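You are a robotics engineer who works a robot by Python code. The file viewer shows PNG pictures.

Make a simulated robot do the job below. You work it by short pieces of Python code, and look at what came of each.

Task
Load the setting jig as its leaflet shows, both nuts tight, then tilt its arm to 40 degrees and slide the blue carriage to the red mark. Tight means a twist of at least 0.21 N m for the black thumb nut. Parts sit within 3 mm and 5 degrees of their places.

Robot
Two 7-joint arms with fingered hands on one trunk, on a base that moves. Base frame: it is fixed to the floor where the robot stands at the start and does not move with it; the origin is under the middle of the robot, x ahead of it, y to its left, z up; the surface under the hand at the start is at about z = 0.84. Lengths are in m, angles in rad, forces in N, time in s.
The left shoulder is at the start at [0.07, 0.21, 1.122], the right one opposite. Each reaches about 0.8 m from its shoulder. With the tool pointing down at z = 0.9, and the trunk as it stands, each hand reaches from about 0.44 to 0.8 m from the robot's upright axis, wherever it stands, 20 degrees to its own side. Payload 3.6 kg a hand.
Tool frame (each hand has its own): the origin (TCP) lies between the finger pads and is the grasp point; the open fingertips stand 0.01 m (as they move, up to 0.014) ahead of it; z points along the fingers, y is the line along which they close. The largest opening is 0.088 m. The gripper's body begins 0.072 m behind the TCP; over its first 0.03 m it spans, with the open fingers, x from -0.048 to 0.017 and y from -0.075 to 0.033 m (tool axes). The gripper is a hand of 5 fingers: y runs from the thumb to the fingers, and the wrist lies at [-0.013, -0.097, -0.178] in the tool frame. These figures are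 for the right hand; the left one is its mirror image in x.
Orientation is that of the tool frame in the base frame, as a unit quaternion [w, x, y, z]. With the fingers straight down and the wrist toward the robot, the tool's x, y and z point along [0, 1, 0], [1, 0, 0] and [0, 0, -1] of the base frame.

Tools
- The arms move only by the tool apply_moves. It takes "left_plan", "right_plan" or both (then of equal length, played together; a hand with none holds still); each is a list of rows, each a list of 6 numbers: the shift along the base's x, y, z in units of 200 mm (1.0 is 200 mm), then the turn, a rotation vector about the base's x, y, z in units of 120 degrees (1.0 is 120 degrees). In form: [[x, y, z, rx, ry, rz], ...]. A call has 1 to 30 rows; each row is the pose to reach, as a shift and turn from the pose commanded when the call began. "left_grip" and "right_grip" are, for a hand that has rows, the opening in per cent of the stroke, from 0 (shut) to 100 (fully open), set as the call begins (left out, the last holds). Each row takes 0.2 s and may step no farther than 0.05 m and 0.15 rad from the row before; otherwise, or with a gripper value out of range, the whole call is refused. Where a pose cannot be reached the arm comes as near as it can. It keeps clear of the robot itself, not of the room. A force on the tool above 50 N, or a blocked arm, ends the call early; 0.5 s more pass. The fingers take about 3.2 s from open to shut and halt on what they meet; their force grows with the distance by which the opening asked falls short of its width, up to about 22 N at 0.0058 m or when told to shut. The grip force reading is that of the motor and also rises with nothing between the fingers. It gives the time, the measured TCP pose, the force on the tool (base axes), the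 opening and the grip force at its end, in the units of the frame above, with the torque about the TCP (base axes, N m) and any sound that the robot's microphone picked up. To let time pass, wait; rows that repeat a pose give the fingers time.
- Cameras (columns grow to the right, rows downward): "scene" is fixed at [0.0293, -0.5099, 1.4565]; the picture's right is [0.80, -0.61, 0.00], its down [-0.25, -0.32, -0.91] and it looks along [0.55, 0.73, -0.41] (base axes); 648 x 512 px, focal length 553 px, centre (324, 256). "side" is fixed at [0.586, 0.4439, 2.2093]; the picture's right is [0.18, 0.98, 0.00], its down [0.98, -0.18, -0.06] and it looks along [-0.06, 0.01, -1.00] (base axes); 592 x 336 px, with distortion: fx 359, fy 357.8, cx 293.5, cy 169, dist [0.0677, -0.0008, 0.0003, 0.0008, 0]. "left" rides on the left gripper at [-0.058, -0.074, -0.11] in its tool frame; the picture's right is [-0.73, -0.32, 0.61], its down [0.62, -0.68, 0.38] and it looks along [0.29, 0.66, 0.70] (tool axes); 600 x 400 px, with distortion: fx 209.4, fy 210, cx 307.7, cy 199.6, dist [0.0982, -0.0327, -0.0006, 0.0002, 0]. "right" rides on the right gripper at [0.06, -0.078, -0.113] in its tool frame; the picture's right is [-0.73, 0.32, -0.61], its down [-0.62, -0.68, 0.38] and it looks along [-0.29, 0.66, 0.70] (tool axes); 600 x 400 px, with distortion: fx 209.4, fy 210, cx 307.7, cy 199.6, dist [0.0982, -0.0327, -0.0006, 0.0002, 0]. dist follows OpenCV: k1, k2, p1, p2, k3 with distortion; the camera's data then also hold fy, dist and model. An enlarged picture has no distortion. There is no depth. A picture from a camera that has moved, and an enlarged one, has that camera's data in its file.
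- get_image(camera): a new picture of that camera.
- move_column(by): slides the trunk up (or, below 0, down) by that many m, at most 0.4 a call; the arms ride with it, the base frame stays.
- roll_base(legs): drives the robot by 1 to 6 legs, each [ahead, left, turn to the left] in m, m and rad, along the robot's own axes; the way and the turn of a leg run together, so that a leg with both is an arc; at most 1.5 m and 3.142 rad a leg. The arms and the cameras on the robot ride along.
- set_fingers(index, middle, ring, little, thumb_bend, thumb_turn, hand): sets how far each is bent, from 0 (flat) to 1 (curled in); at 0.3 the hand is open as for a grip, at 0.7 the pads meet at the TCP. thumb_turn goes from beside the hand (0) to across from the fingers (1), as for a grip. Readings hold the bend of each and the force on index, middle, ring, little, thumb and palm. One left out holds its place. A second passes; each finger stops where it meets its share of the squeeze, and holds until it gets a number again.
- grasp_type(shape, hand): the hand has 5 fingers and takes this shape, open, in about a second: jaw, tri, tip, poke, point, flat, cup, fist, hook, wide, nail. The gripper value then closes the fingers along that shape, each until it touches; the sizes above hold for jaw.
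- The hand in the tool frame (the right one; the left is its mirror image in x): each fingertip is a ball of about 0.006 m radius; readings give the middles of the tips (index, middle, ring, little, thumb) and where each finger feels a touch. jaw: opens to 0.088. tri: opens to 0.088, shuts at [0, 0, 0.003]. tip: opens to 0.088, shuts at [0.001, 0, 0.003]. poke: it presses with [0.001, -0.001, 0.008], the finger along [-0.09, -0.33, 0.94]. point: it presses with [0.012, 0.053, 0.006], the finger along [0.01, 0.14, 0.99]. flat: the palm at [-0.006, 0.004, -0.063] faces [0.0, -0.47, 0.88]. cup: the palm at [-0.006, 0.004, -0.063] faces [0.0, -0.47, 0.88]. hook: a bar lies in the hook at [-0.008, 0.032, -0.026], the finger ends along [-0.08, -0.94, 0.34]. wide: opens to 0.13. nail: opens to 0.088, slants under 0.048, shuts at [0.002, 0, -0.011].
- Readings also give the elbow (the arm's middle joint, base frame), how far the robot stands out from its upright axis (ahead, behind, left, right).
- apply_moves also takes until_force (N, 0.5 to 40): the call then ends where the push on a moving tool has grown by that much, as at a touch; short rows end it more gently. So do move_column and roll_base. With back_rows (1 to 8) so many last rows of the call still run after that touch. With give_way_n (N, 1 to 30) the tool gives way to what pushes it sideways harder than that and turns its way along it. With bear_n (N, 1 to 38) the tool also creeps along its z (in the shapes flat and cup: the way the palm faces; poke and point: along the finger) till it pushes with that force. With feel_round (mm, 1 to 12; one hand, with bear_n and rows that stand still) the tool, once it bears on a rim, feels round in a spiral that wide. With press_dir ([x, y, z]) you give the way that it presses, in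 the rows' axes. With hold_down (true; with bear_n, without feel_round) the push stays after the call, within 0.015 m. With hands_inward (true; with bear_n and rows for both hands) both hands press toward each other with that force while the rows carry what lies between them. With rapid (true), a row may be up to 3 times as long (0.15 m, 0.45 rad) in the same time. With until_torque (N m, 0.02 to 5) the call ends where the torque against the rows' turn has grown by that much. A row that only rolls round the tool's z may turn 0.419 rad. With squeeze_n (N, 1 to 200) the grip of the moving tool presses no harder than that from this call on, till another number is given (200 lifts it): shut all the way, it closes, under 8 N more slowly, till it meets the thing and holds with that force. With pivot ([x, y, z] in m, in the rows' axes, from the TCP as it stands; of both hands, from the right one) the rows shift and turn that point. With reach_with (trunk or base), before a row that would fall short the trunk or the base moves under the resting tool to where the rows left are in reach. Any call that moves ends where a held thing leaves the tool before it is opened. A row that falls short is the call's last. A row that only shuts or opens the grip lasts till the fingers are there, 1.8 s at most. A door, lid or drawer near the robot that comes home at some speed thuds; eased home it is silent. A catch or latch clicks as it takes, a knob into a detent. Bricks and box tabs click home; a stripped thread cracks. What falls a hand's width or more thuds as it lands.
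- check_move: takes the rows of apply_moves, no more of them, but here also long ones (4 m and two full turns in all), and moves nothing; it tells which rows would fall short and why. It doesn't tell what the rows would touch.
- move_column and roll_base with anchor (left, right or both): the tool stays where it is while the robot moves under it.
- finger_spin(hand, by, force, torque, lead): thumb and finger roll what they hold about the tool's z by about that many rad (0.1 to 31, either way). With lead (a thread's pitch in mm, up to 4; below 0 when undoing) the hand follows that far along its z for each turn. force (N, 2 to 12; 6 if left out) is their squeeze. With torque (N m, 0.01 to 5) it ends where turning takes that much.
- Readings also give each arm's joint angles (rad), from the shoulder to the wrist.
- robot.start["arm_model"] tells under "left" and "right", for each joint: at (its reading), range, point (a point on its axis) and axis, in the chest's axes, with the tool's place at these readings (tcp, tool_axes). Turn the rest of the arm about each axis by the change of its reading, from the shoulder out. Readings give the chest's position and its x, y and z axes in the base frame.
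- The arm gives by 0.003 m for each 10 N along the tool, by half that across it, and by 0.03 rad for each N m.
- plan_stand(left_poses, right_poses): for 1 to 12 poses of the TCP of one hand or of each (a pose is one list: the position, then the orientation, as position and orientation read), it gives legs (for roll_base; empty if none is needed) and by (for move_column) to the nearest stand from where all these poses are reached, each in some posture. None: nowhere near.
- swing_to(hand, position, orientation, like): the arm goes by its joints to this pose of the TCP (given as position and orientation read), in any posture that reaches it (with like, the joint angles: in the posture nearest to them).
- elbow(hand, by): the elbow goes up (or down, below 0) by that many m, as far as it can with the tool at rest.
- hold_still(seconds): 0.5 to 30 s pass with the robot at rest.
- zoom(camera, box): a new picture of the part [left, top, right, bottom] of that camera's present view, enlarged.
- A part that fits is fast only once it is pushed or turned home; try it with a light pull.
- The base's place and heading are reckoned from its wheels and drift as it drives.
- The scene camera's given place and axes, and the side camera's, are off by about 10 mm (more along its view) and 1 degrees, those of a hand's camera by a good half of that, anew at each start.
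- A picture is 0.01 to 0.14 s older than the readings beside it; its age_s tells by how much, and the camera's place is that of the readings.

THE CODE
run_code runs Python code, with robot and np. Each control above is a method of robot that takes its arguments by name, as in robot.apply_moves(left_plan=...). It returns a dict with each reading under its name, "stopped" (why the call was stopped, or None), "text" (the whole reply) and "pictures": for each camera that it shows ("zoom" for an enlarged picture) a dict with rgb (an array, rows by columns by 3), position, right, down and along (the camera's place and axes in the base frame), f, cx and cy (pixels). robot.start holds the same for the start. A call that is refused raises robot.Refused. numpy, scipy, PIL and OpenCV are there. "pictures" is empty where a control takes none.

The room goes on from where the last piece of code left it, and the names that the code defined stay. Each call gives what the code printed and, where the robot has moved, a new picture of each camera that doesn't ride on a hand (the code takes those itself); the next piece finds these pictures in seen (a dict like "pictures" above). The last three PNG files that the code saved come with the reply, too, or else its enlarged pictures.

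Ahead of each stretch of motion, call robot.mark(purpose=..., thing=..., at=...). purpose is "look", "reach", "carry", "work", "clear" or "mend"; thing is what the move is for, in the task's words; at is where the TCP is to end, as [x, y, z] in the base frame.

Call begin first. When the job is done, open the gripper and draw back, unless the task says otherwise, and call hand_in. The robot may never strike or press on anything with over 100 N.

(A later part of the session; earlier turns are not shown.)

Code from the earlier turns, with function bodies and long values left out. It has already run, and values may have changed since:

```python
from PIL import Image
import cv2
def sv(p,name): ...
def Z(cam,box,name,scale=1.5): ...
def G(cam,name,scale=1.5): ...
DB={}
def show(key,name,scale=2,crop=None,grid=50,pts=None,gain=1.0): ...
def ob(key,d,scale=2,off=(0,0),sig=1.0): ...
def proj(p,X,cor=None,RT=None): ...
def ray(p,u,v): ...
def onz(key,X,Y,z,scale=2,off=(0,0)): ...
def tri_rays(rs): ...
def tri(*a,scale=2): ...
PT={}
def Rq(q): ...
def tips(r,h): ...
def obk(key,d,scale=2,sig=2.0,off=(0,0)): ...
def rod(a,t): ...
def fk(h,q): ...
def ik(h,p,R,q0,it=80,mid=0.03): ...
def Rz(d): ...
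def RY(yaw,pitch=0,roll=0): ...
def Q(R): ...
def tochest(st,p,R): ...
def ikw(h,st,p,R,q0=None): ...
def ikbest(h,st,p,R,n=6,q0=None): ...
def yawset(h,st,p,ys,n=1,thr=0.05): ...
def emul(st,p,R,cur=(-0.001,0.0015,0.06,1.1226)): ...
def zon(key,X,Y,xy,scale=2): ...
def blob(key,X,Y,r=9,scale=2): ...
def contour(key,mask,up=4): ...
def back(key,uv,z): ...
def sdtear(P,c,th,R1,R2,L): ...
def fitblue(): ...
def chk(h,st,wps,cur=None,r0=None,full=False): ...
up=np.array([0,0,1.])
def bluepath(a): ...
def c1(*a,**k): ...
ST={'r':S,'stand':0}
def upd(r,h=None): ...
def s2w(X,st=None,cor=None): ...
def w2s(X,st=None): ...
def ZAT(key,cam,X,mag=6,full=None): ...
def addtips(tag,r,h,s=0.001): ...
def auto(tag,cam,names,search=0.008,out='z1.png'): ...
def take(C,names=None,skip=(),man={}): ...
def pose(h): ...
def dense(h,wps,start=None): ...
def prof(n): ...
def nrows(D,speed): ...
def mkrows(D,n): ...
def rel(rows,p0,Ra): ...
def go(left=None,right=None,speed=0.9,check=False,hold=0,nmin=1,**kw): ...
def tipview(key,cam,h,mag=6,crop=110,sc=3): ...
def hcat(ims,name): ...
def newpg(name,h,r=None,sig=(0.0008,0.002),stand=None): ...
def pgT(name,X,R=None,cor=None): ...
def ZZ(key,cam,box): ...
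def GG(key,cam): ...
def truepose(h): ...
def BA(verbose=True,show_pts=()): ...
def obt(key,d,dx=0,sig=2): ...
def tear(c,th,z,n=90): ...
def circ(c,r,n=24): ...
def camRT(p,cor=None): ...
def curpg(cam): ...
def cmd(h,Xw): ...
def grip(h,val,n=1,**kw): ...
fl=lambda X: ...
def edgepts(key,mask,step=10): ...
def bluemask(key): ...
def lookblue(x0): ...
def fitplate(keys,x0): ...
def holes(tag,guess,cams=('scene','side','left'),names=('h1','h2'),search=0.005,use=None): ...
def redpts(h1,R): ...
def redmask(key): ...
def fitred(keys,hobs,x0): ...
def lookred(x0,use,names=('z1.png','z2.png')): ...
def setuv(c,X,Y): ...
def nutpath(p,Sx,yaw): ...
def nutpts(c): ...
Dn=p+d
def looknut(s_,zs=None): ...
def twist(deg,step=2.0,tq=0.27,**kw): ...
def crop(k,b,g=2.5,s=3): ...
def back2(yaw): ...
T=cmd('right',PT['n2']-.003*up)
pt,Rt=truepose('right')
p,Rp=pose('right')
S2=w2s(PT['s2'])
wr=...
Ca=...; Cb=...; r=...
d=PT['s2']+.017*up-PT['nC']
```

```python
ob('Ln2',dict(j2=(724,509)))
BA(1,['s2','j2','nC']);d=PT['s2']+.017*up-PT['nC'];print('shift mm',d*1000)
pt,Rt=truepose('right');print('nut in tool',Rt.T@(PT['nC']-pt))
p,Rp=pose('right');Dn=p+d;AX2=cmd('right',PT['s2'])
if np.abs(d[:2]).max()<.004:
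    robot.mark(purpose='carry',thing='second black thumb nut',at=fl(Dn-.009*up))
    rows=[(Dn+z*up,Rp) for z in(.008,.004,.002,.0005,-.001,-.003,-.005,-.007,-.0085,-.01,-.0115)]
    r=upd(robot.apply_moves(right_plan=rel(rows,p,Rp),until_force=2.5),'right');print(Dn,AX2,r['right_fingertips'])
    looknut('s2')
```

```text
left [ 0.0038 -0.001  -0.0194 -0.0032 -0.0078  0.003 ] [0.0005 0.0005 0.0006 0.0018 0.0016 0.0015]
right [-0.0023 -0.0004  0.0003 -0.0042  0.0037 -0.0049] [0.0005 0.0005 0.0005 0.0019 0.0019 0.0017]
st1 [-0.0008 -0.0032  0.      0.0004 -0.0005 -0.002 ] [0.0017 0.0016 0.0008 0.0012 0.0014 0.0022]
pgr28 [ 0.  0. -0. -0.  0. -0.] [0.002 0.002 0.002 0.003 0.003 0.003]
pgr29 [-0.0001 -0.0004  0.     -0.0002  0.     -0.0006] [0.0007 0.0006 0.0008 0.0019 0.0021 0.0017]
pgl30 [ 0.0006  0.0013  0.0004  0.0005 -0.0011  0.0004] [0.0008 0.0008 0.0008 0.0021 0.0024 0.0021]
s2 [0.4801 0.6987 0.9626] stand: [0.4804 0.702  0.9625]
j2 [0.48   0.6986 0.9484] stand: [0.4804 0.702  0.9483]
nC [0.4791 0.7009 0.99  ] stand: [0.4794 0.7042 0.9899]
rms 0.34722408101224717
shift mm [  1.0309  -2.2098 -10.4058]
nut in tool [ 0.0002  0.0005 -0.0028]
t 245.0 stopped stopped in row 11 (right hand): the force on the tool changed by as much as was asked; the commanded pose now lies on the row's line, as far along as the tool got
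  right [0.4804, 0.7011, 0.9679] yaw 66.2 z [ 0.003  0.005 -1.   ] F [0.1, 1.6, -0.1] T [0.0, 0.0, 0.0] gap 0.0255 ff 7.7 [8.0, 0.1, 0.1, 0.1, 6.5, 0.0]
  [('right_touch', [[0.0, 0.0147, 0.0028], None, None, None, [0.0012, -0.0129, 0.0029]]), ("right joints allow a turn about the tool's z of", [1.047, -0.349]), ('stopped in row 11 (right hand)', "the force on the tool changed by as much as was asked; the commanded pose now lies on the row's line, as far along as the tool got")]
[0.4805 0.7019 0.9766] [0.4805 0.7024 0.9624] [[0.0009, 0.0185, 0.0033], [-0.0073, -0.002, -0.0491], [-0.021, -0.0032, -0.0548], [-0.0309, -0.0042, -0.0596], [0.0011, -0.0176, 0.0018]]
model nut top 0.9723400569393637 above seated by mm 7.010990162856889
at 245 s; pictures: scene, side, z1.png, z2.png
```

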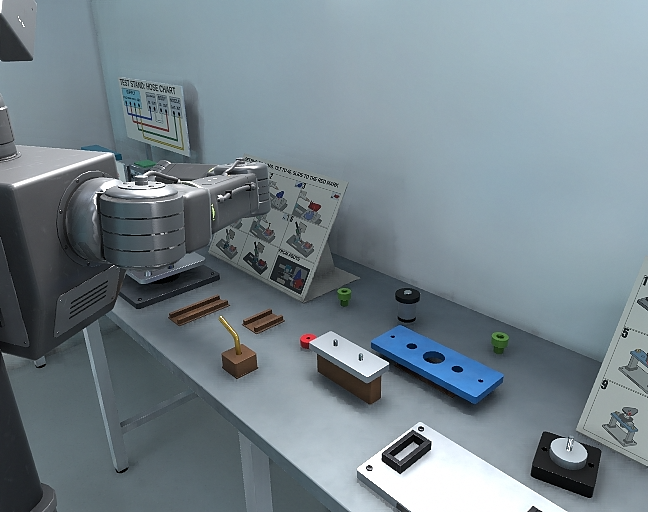

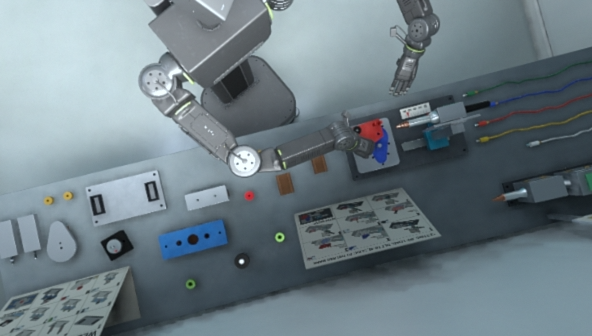

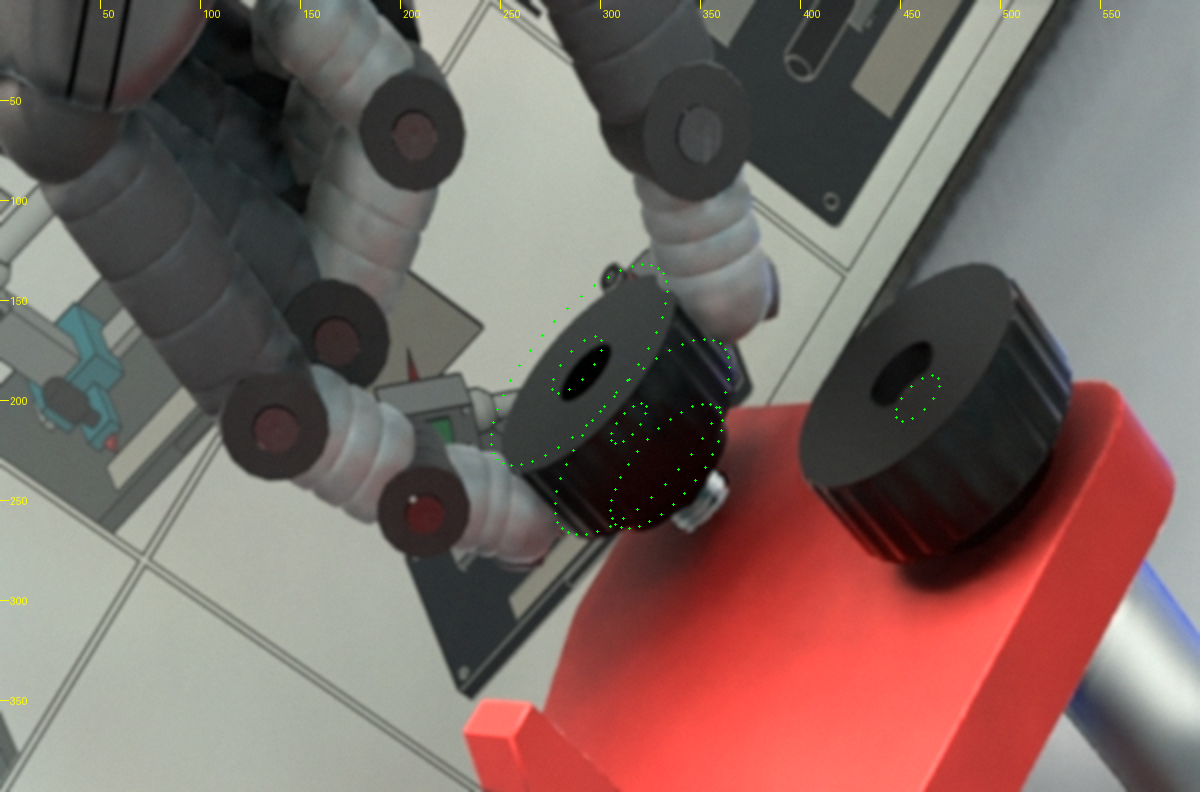

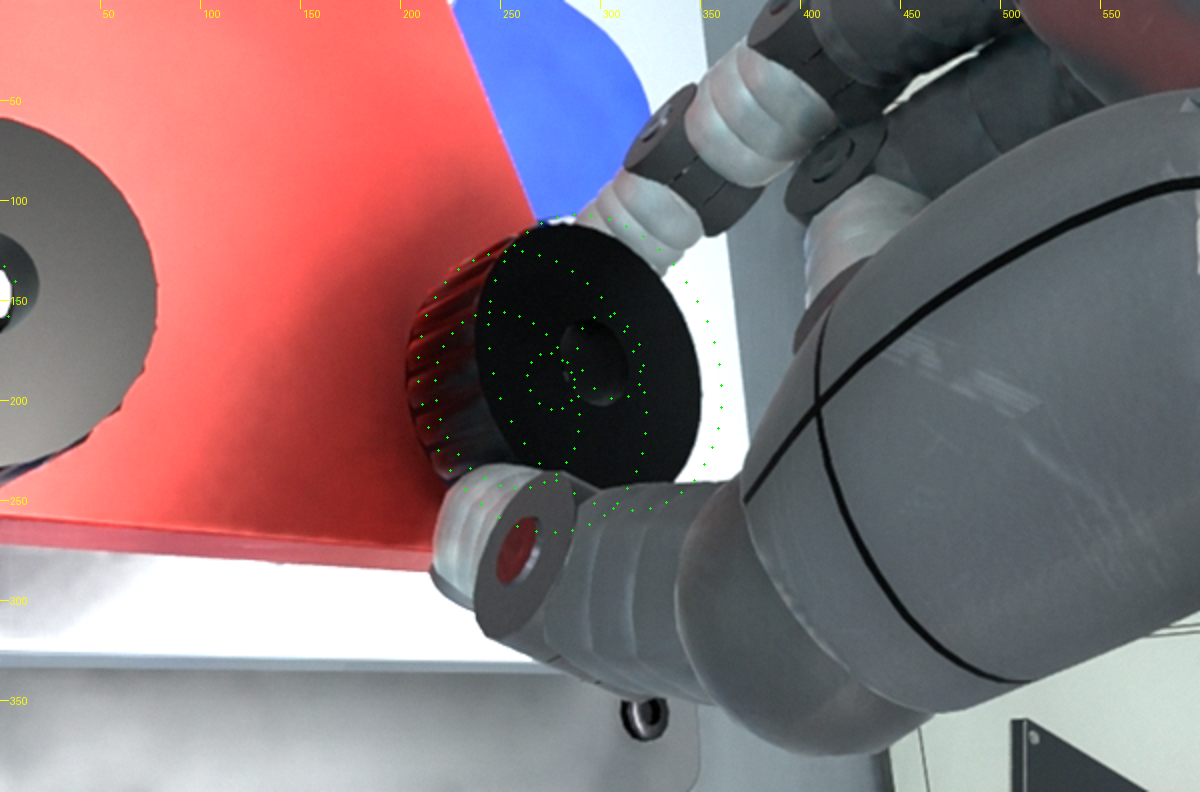

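```python
def nutz():
    "height of nut 2's top from the left camera, with nut 1's bore as the reference"
    ZAT('Ln','left',PT['s2']+.004*up,6);a=cv2.GaussianBlur(np.asarray(DB['Ln']['rgb']).astype(np.float32).mean(2),(0,0),1);out=[]
    for X in(PT['nB'],np.r_[PT['s2'][:2],PT['nB'][2]+.002]):
        u,v=proj('Ln',X);yy,xx=np.mgrid[:a.shape[0],:a.shape[1]];near=np.hypot(xx-u,yy-v)<16;b=np.where(near,cv2.GaussianBlur(a,(0,0),3),999);y,x=np.unravel_index(b.argmin(),b.shape)
        dd=np.hypot(xx-x,yy-y);th_=(a[y,x]+np.median(a[(dd>13)&(dd<19)]))/2;n,lab=cv2.connectedComponents(((a<th_)&(dd<26)).astype(np.uint8));m=lab==lab[y,x];out.append(np.array([xx[m].mean()+.5,yy[m].mean()+.5]))
    uv=out[1]-(out[0]-proj('Ln',PT['nB']));X=zon('Ln',uv[0]*2-.5,uv[1]*2-.5,PT['s2'])
    print('nut 2 over seated (mm): %.2f'%((X[2]-PT['nB'][2])*1000),'lateral',((X-PT['s2'])[:2]*1000).round(1),'tcp below its top %.1f'%((X[2]-pose('right')[0][2])*1000))
    show('Ln','z1.png',2,gain=1.6,pts={'a':out[0]-.5,'b':out[1]-.5});ZZ('Rn','right',[240,185,385,300]);show('Rn','z2.png',2,gain=1.7);return X[2]-PT['nB'][2]
g0=nutz()
robot.mark(purpose='work',thing='second black thumb nut',at=fl([.4805,.7022,.9625]))
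r=upd(robot.finger_spin(hand='right',by=12.5,force=6,lead=1.25),'right')
g1_=nutz()
```

```text
nut 2 over seated (mm): 4.94 lateral [0.2 0.4] tcp below its top 2.8
t 281.0 stopped None
  right [0.4807, 0.7017, 0.9672] yaw 66.1 z [ 0.004  0.001 -1.   ] F [0.7, 0.0, -0.1] T [-0.04, -0.06, 0.0] gap 0.0314 ff 0.1 [0.1, 0.0, 0.0, 0.0, 0.0, 0.0]
  [('fingers rolled', 12.514), ('strokes', 18)]
nut 2 over seated (mm): 1.55 lateral [-0.1 -0.3] tcp below its top 0.1
at 281 s; pictures: scene, side, z1.png, z2.png
```

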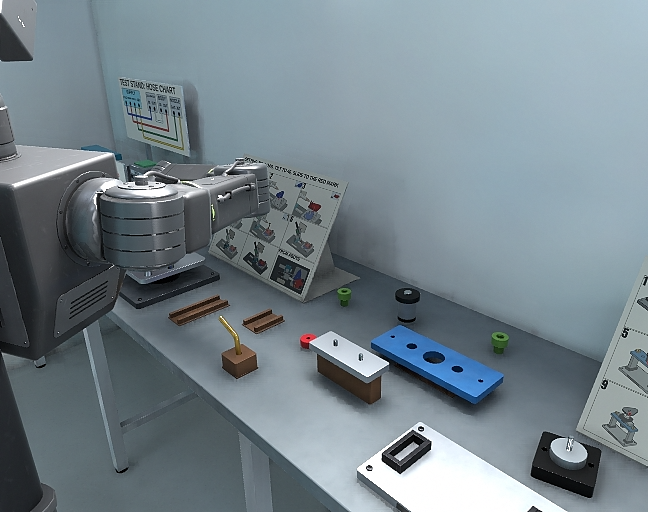

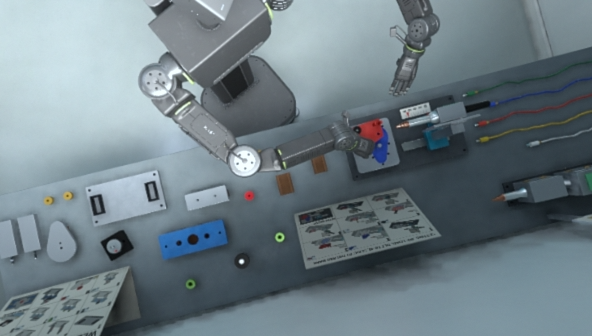

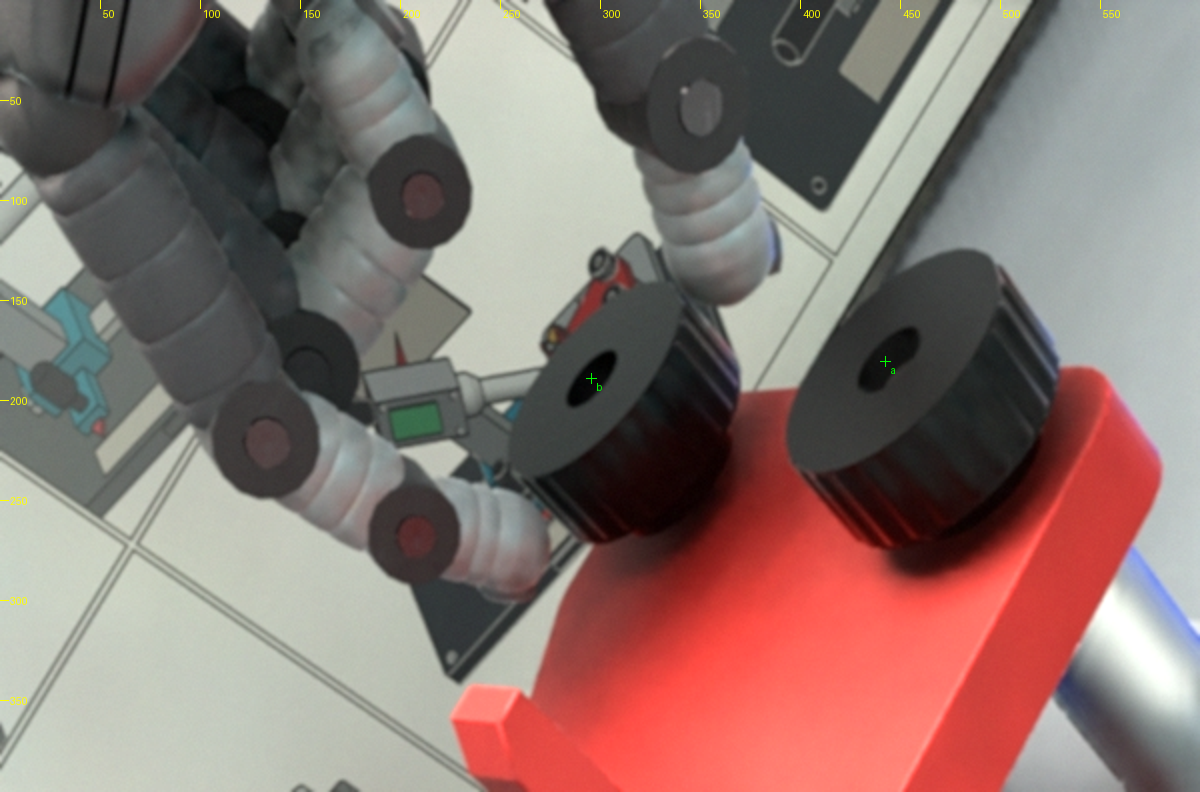

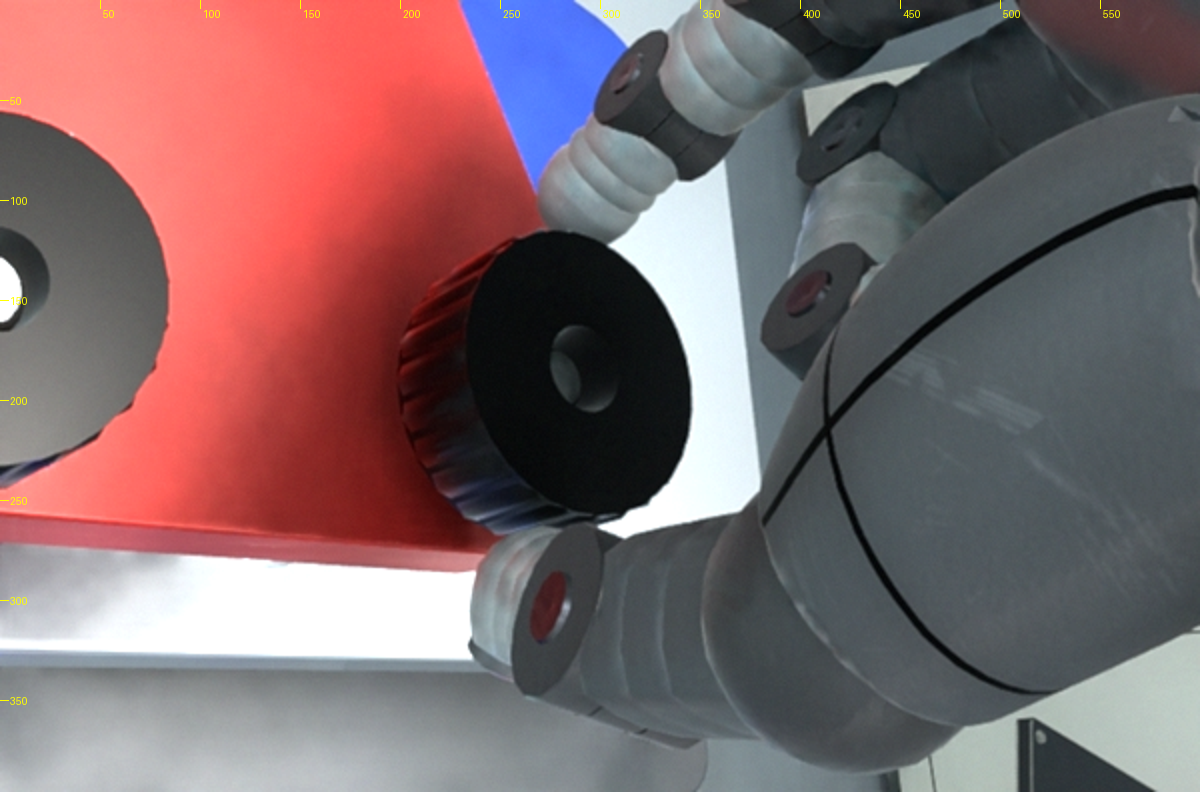

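```python
r=upd(robot.apply_moves(right_plan=[[0,0,-.0022/.2,0,0,0]]),'right')
r=upd(robot.finger_spin(hand='right',by=7.0,force=6,lead=1.25,torque=0.07),'right')
g2_=nutz()
```

```text
t 281.7 stopped None
  right [0.4812, 0.7, 0.964] yaw 66.1 z [ 0.004  0.001 -1.   ] F [0.3, -0.2, -0.3] T [0.0, 0.0, 0.0] gap 0.0336 ff 0.2 [0.1, 0.1, 0.0, 0.1, 0.1, 0.1]
  [("right joints allow a turn about the tool's z of", [1.047, -0.349])]
t 304.4 stopped the twist at the wrist rose to the torque asked for
  right [0.4805, 0.7008, 0.9623] yaw 66.1 z [ 0.004  0.001 -1.   ] F [-0.2, -0.7, 0.3] T [0.03, 0.0, 0.01] gap 0.0308 ff 0.0 [0.0, 0.0, 0.0, 0.1, 0.0, 0.1]
  [('left_mean force', [0.1, -0.02, -0.08]), ('right_mean force', [1.02, 0.48, 0.21]), ('fingers rolled', 6.807), ('strokes', 10)]
nut 2 over seated (mm): -0.14 lateral [-0.2 -0.4] tcp below its top 3.4
at 304 s; pictures: scene, side, z1.png, z2.png
```

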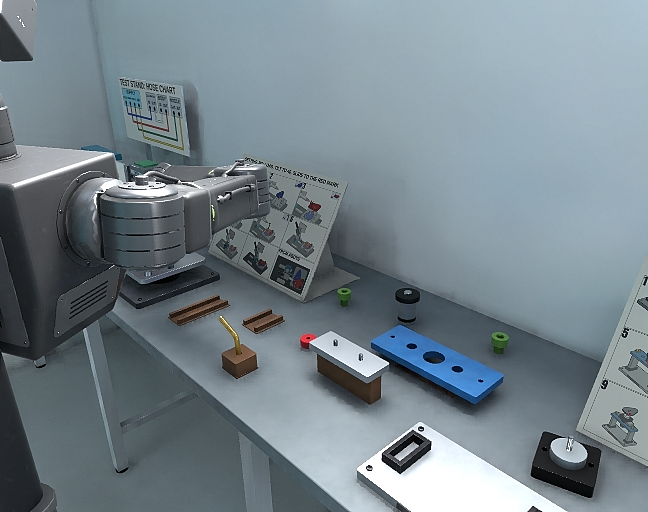

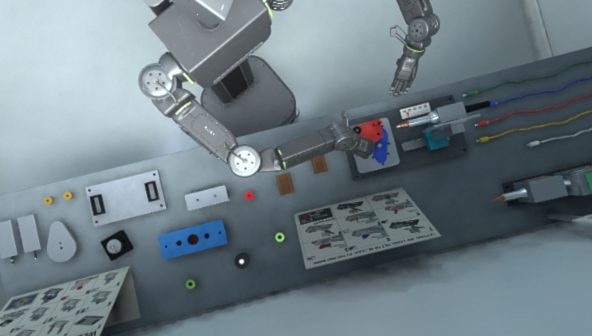

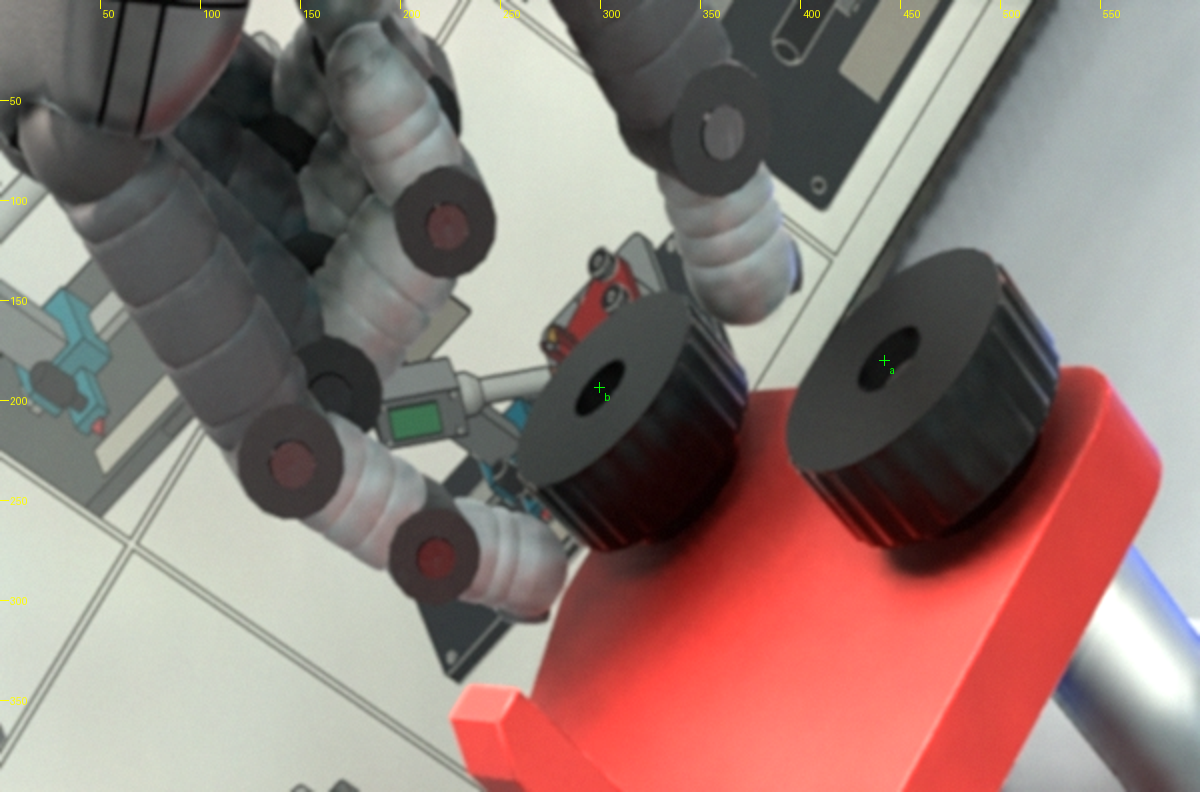

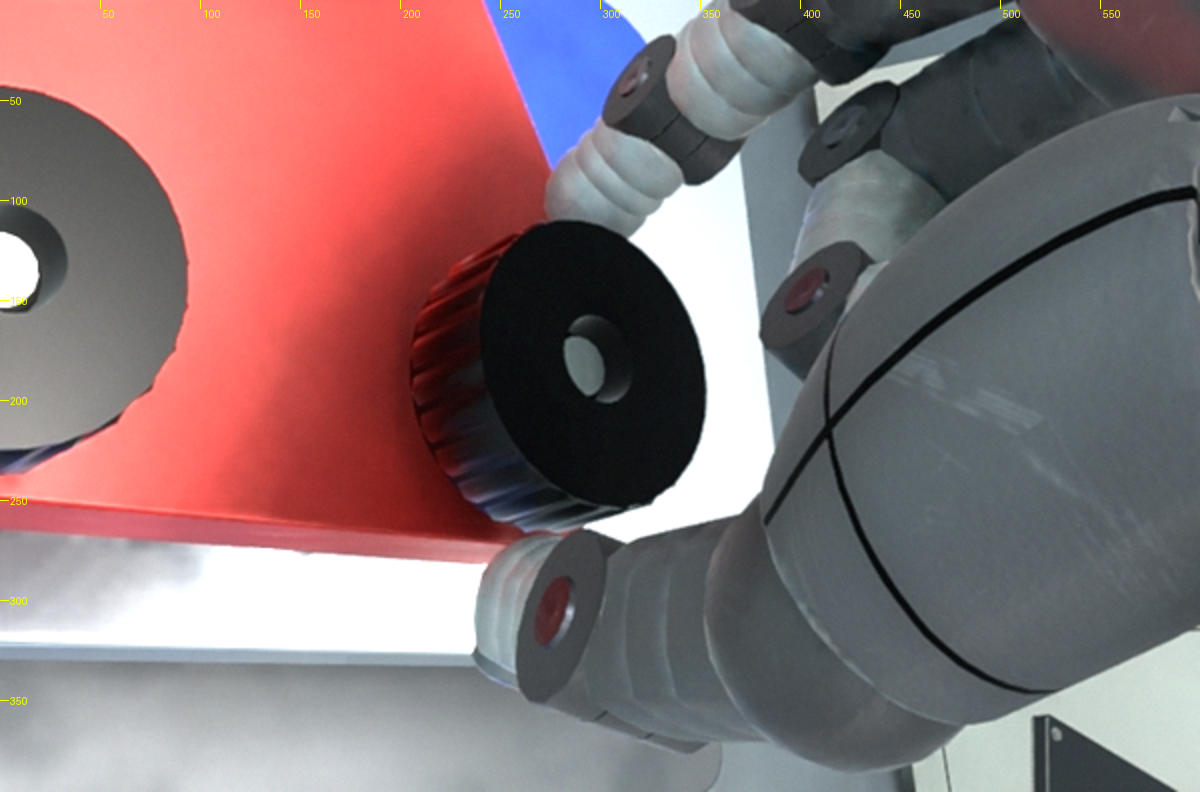

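```python
r=upd(robot.grasp_type(shape='tri',hand='right'),'right')
T2=np.array([.4806,.7012,.9625])
r=go(right=[(T2,RY(80))],speed=.3,right_grip=44)
p,Rp=pose('right');d=(np.array([.4808,.7024,.9620])-p)*.8
r=upd(robot.apply_moves(right_plan=[fl(np.r_[d/.2,0,0,0])]*8,right_grip=0,squeeze_n=22),'right')
if r['right_finger_force']>10:
    r=twist(48,step=2.0,tq=0.28);print(r['right_fingertips'],r['right_joint angles'])
g3_=nutz()
```

```text
t 305.4 stopped None
  right [0.4802, 0.6986, 0.9636] yaw 66.1 z [ 0.003  0.005 -1.   ] F [0.2, 0.0, -0.2] T [-0.01, -0.01, -0.01] gap 0.0774 ff 0.0 [0.0, 0.0, 0.0, 0.1, 0.1, 0.0]
t 307.4 stopped None
  right [0.4808, 0.7034, 0.9606] yaw 80.1 z [ 0.002 -0.004 -1.   ] F [-0.1, 0.4, 0.6] T [0.0, 0.0, 0.01] gap 0.0388 ff 0.1 [0.0, 0.1, 0.1, 0.1, 0.0, 0.0]
  [("right joints allow a turn about the tool's z of", [1.222, 0.0])]
t 309.5 stopped None
  right [0.4799, 0.7021, 0.9607] yaw 80.1 z [ 0.002 -0.004 -1.   ] F [0.7, 0.9, -0.1] T [0.0, 0.02, 0.04] gap 0.0194 ff 15.2 [9.8, 7.7, 0.0, 0.1, 16.2, 0.0]
  [('left_mean force', [-0.24, 0.08, 0.03]), ('right_mean force', [-0.19, 0.78, 0.21]), ('right_touch', [[0.0053, 0.0138, 0.003], [-0.0073, 0.0127, 0.0025], None, None, [-0.0005, -0.0136, 0.0012]]), ("right joints allow a turn about the tool's z of", [1.222, 0.0])]
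t 317.6 stopped None
  right [0.4787, 0.7029, 0.9612] yaw 32.6 z [-0.006 -0.003 -1.   ] F [-3.0, 2.8, 0.3] T [-0.02, -0.04, 0.24] gap 0.0182 ff 21.3 [11.8, 11.2, 0.1, 0.1, 21.1, 0.0]
  [('right_touch', [[0.0065, 0.0105, 0.003], [-0.0063, 0.0127, 0.003], None, None, [-0.0008, -0.0135, 0.0019]]), ("right joints allow a turn about the tool's z of", [0.349, -0.873])]
[[0.0094, 0.0141, 0.0029], [-0.0069, 0.0159, 0.0025], [-0.0214, -0.003, -0.0545], [-0.0314, -0.0049, -0.0586], [-0.0024, -0.0176, 0.0019]] [1.4, -0.169, -1.639, 1.117, -2.339, 1.295, -1.756]
nut 2 over seated (mm): -0.05 lateral [0.1 0.2] tcp below its top 4.5
at 318 s; pictures: scene, side, z1.png, z2.png
```

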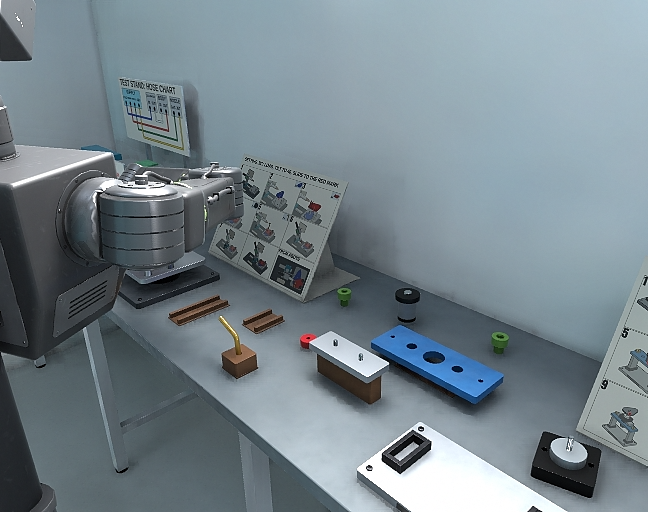

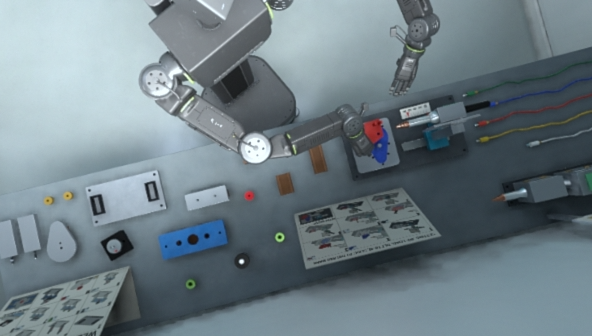

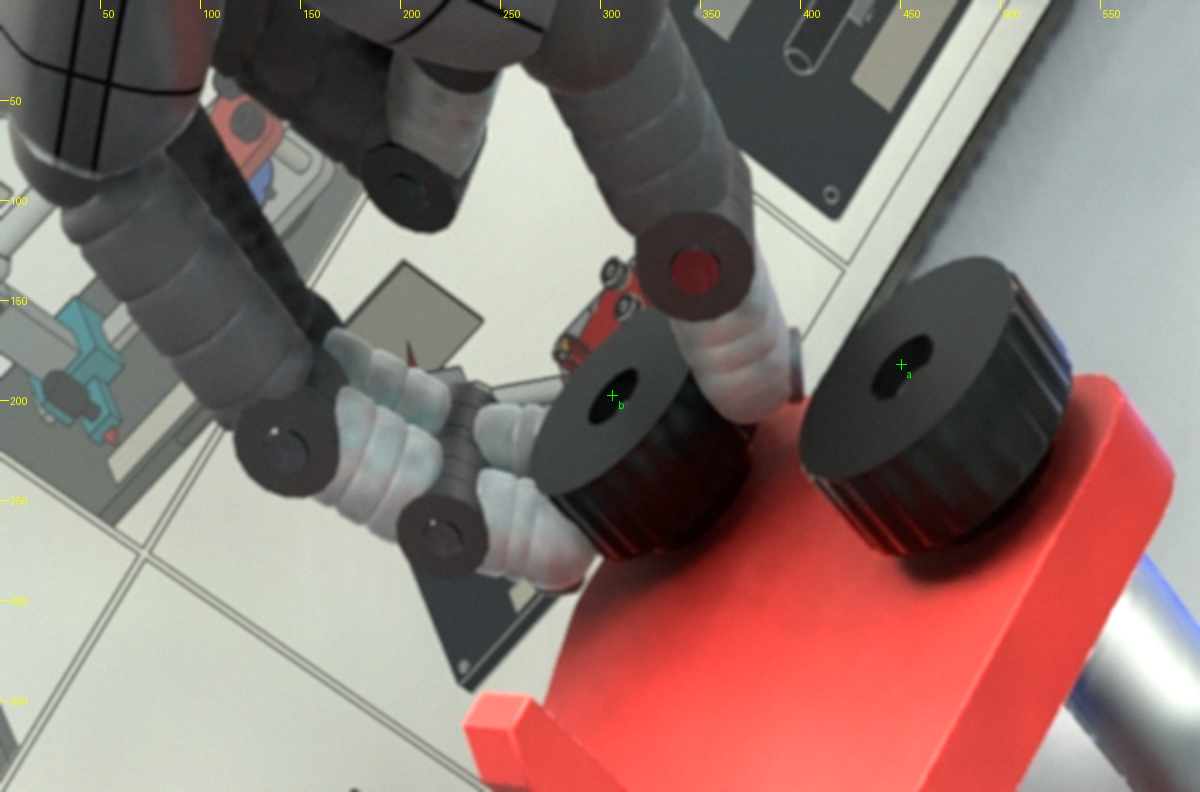

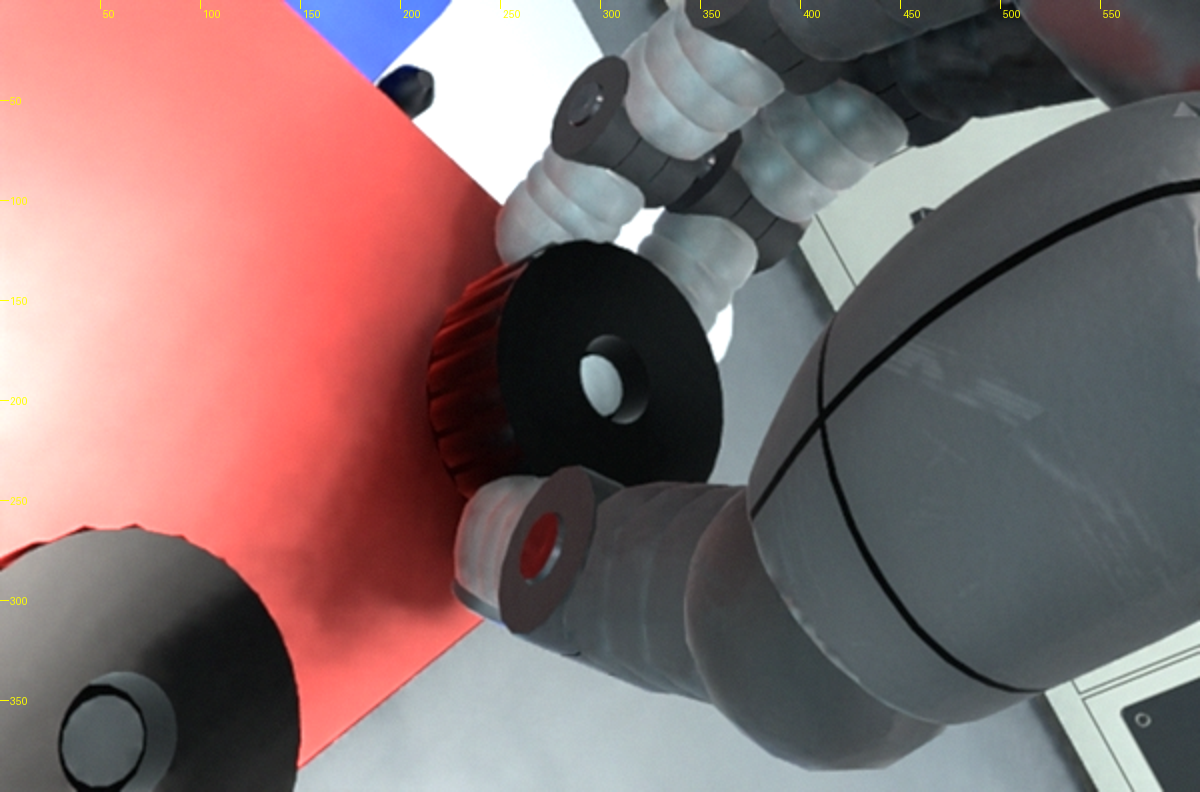

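```python
r=twist(14,step=2.0,tq=0.10);print(r['right_fingertips'],r['right_joint angles'])
```

```text
t 319.6 stopped stopped in row 5 (right hand): the torque grew by the amount asked; the commanded pose is now the measured one
  right [0.4798, 0.7055, 0.9609] yaw 24.7 z [-0.006 -0.001 -1.   ] F [8.8, 14.9, 0.0] T [0.03, -0.03, 0.09] gap 0.0168 ff 21.8 [13.2, 7.9, 0.0, 0.1, 0.0, 0.0]
  [('right_touch', [[0.0043, 0.009, 0.0037], [-0.0083, 0.011, 0.0021], None, None, None]), ("right joints allow a turn about the tool's z of", [0.349, -1.047]), ('stopped in row 5 (right hand)', 'the torque grew by the amount asked; the commanded pose is now the measured one')]
[[0.0052, 0.0125, 0.0029], [-0.0089, 0.0136, 0.0026], [-0.0214, -0.003, -0.0545], [-0.0314, -0.0049, -0.0586], [0.0133, -0.003, -0.0033]] [1.398, -0.225, -1.639, 1.044, -2.347, 1.365, -1.655]
at 320 s; pictures: scene, side
```

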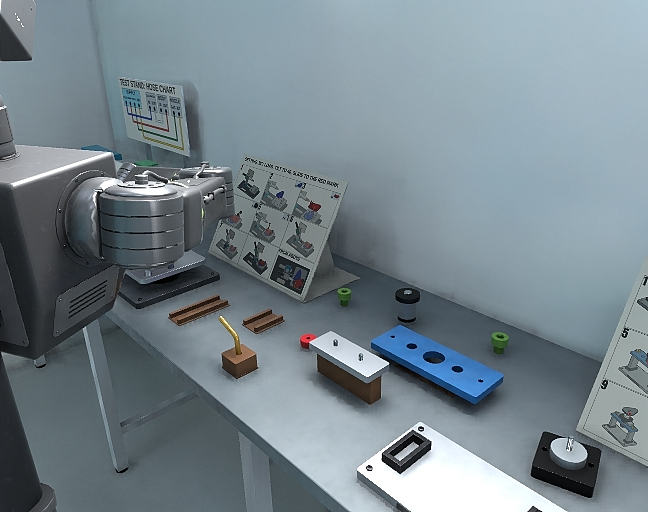

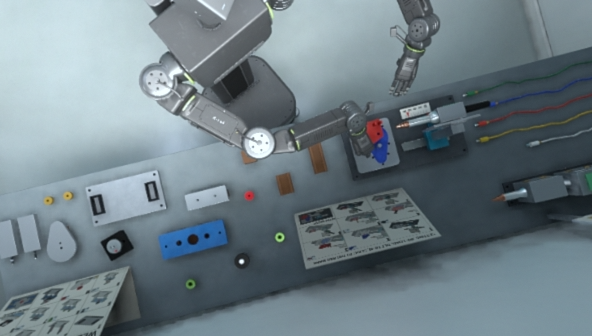

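```python
ZAT('Ln','left',PT['s2']+.004*up,6);show('Ln','z1.png',2,gain=1.6);ZZ('Rn','right',[240,185,385,300]);show('Rn','z2.png',2,gain=1.7)
print(ST['r']['text'])
```

```text
time: 319.6
left_position: [0.2701, 0.8537, 0.9855]
left_orientation: [0.004, 0.829, 0.559, -0.001]
left_contact_force: [0.0, -0.5, -0.1]
left_wrist_torque: [0.01, 0.0, -0.02]
left_finger_gap: 0.0954
left_finger_force: 0.0
left_shape: wide
left_bend: [0.27, 0.26, 0.26, 0.22, 0.14, 0.97]
left_finger forces: [0.1, 0.0, 0.0, 0.1, 0.0, 0.1]
left_fingertips: [[-0.0042, 0.0526, 0.0007], [0.0087, 0.0559, 0.0003], [0.0232, 0.0557, -0.0015], [0.0359, 0.0531, -0.019], [-0.0003, -0.0554, -0.0012]]
left_joint angles: [1.421, 1.492, -1.611, 1.716, 2.037, -0.918, -0.899]
left_elbow: [-0.0797, 0.7853, 1.2215]
right_position: [0.4798, 0.7055, 0.9609]
right_orientation: [-0.002, 0.54, 0.842, -0.002]
right_contact_force: [8.8, 14.9, 0.0]
right_wrist_torque: [0.03, -0.03, 0.09]
right_finger_gap: 0.0168
right_finger_force: 21.8
right_shape: tri
right_bend: [0.66, 0.64, 1.0, 1.0, 0.64, 0.93]
right_finger forces: [13.2, 7.9, 0.0, 0.1, 0.0, 0.0]
right_fingertips: [[0.0052, 0.0125, 0.0029], [-0.0089, 0.0136, 0.0026], [-0.0214, -0.003, -0.0545], [-0.0314, -0.0049, -0.0586], [0.0133, -0.003, -0.0033]]
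right_touch: [[0.0043, 0.009, 0.0037], [-0.0083, 0.011, 0.0021], -, -, -]
right_joint angles: [1.398, -0.225, -1.639, 1.044, -2.347, 1.365, -1.655]
right_elbow: [0.4352, 0.3584, 1.1775]
right joints allow a turn about the tool's z of: [0.349, -1.047]
trunk travel left (down, up): [-0.766, 0.174]
robot x, y, heading: [0.0745, 0.2774, 0.531]
stands out: [0.617, 0.267, 0.58, 0.269]
chest position: [0.0734, 0.2857, 1.2299]
chest axes: [[0.8633, 0.5046, -0.0042], [-0.5046, 0.8633, -0.0045], [0.0013, 0.006, 1.0]]
stopped in row 5 (right hand): the torque grew by the amount asked; the commanded pose is now the measured one
at 320 s; pictures: z1.png, z2.png
```

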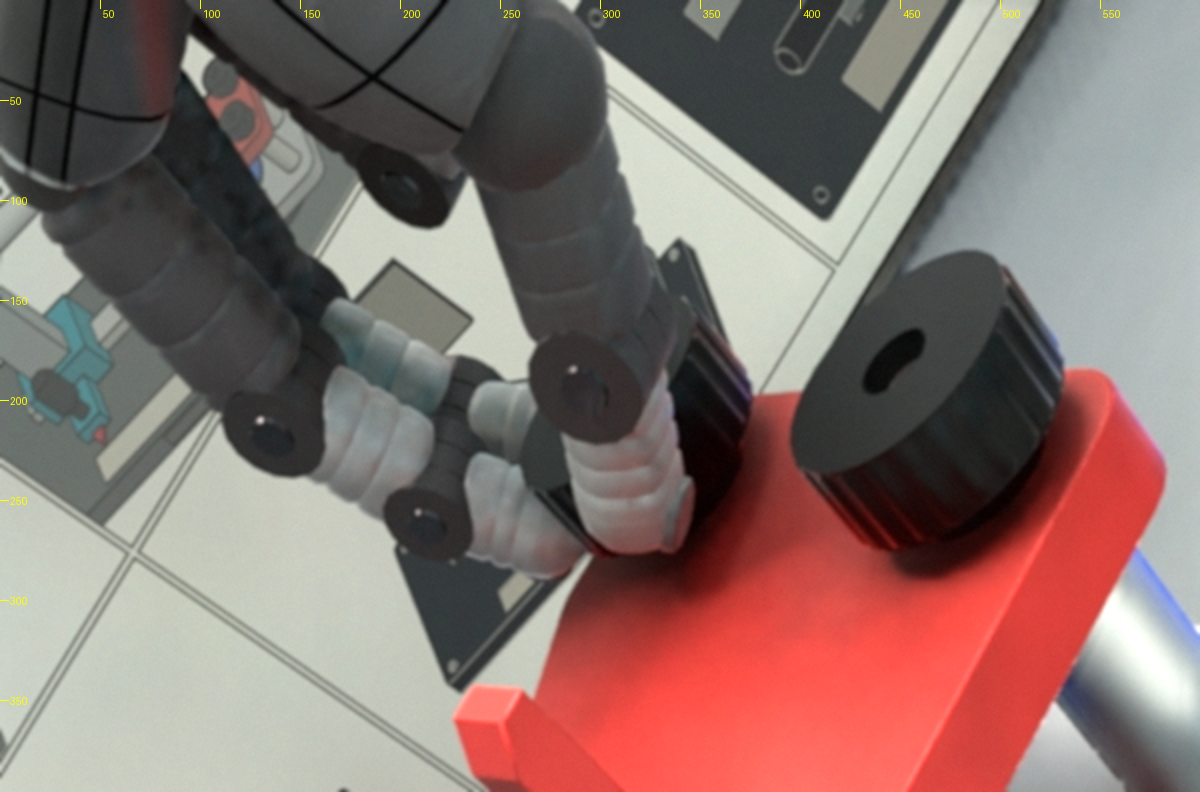

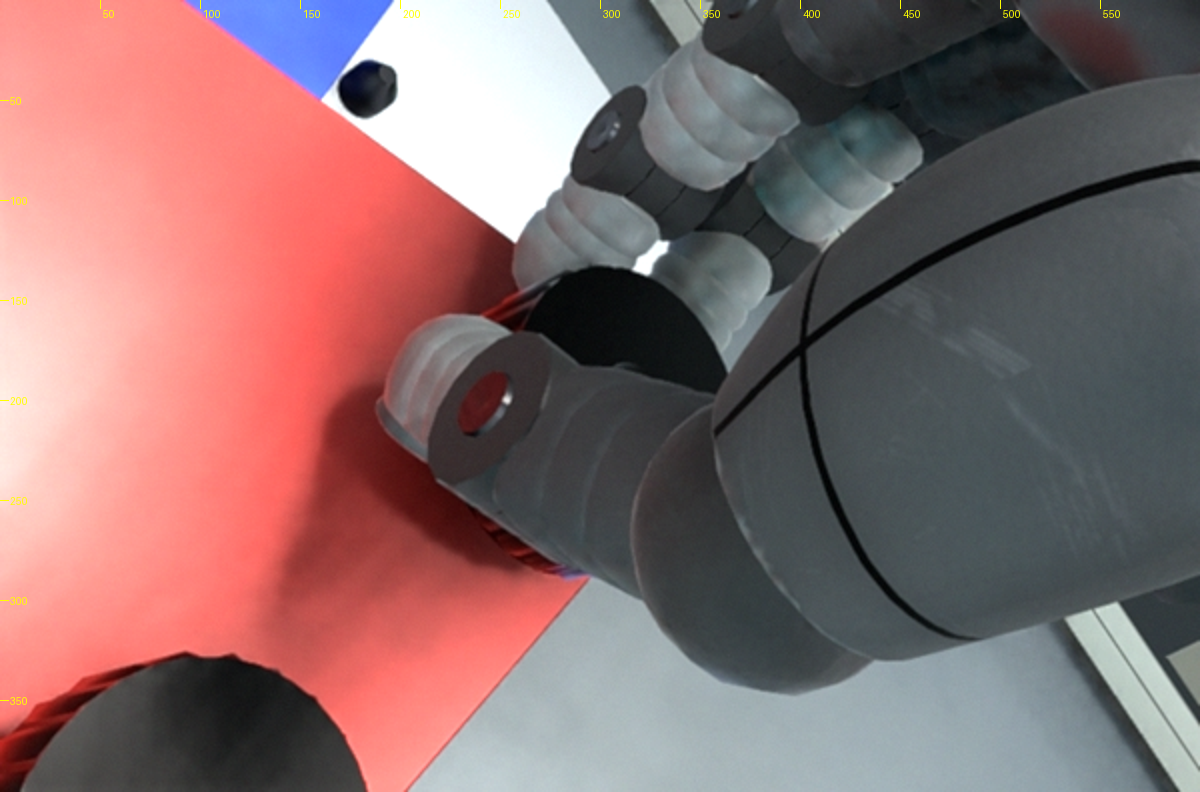

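```python
robot.mark(purpose='mend',thing='second black thumb nut',at=[.4806,.7022,.962])
r=upd(robot.apply_moves(right_plan=[[0,0,z/.2,0,0,0] for z in(0,0,0,.002,.004,.005,.005,.005)],right_grip=48),'right');print(r['right_fingertips'])
ZZ('Rn','right',[240,185,385,300]);show('Rn','z2.png',2,gain=1.7)
if max(r['right_finger forces'])<1:
    r=go(right=[([.4806,.7018,.9645],RY(45)),([.4806,.7018,.9625],RY(72))],speed=.8);print(r['right_fingertips'])
    ZZ('Rn','right',[240,185,385,300]);pt,Rt=truepose('right')
    show('Rn','z1.png',2,gain=1.7,pts={'axis':proj('Rn',np.r_[pt[:2],PT['nB'][2]])-.5})
```

```text
t 323.3 stopped None
  right [0.4888, 0.7106, 0.9646] yaw 23.8 z [-0.002  0.001 -1.   ] F [21.8, 30.5, -2.9] T [0.03, -0.1, -0.29] gap 0.033 ff 0.1 [0.0, 0.1, 0.0, 0.1, 36.0, 0.1]
  [('left_mean force', [0.16, -0.14, -0.22]), ('right_mean force', [19.88, 32.77, -4.1]), ('right_touch', [None, None, None, None, [0.0082, -0.0029, 0.0023]]), ("right joints allow a turn about the tool's z of", [0.349, -1.047])]
[[0.007, 0.0266, 0.004], [-0.0072, 0.0275, 0.0021], [-0.0205, -0.0053, -0.0468], [-0.0304, -0.0065, -0.0513], [0.012, 0.0025, -0.002]]
at 323 s; pictures: scene, side, z2.png
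```

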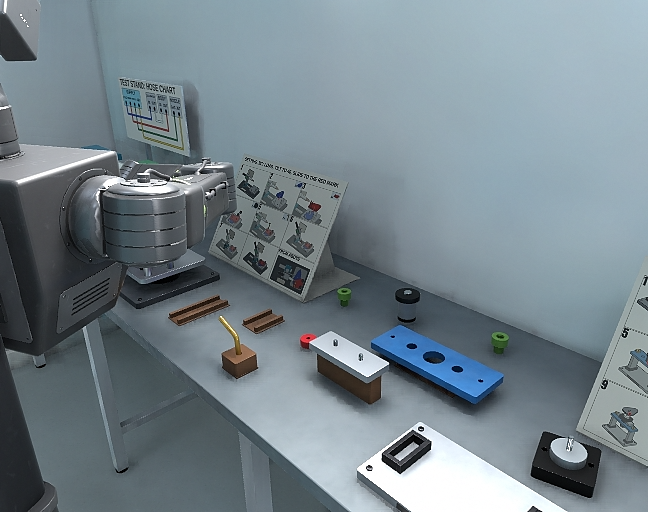

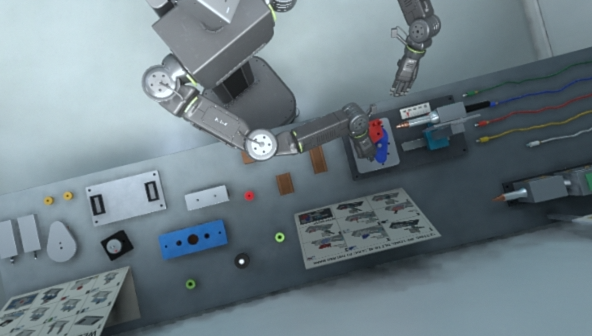

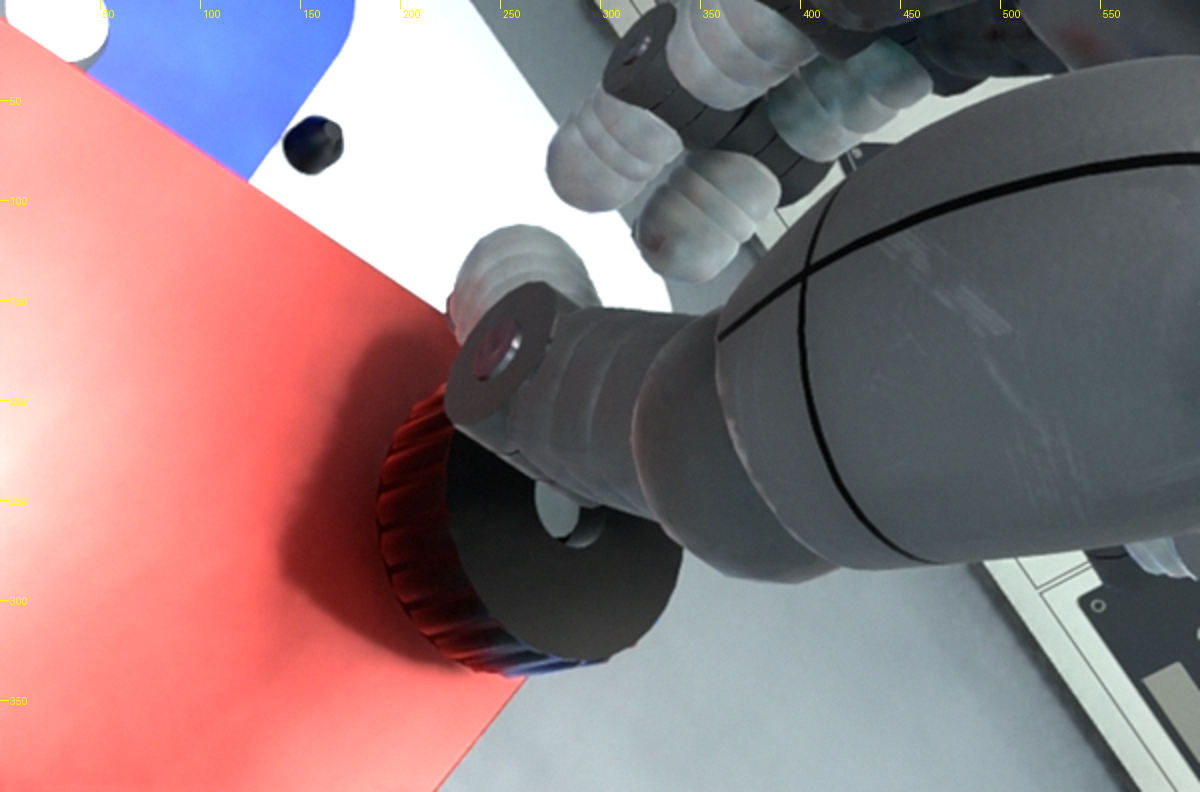

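```python
print(ST['r']['right_bend'],ST['r']['robot x, y, heading'])
r=upd(robot.set_fingers(hand='right',thumb_bend=0.66,thumb_turn=0.84),'right');print(r['right_fingertips'],r['right_bend'],r['robot x, y, heading'])
ZZ('Rn','right',[220,175,385,310]);show('Rn','z2.png',2,gain=1.7)
ZAT('Ln','left',PT['s2']+.004*up,6);show('Ln','z1.png',2,gain=1.6)
```

```text
[0.51, 0.51, 0.95, 0.96, 0.74, 0.91] [0.0746, 0.2773, 0.531]
t 325.0 stopped None
  right [0.4788, 0.7024, 0.9665] yaw 24.5 z [-0.008 -0.002 -1.   ] F [-0.3, 0.6, -0.6] T [0.0, 0.01, -0.01] gap 0.0259 ff 0.0 [0.1, 0.0, 0.1, 0.0, 0.0, 0.0]
  [('left_mean force', [0.3, 0.06, -0.1]), ('right_mean force', [5.16, 6.35, -1.34])]
[[0.007, 0.0266, 0.004], [-0.0072, 0.0275, 0.0021], [-0.0205, -0.0053, -0.0468], [-0.0304, -0.0065, -0.0513], [0.0169, -0.0136, 0.0026]] [0.51, 0.51, 0.95, 0.96, 0.66, 0.89] [0.0745, 0.2774, 0.531]
at 325 s; pictures: scene, side, z2.png, z1.png
```

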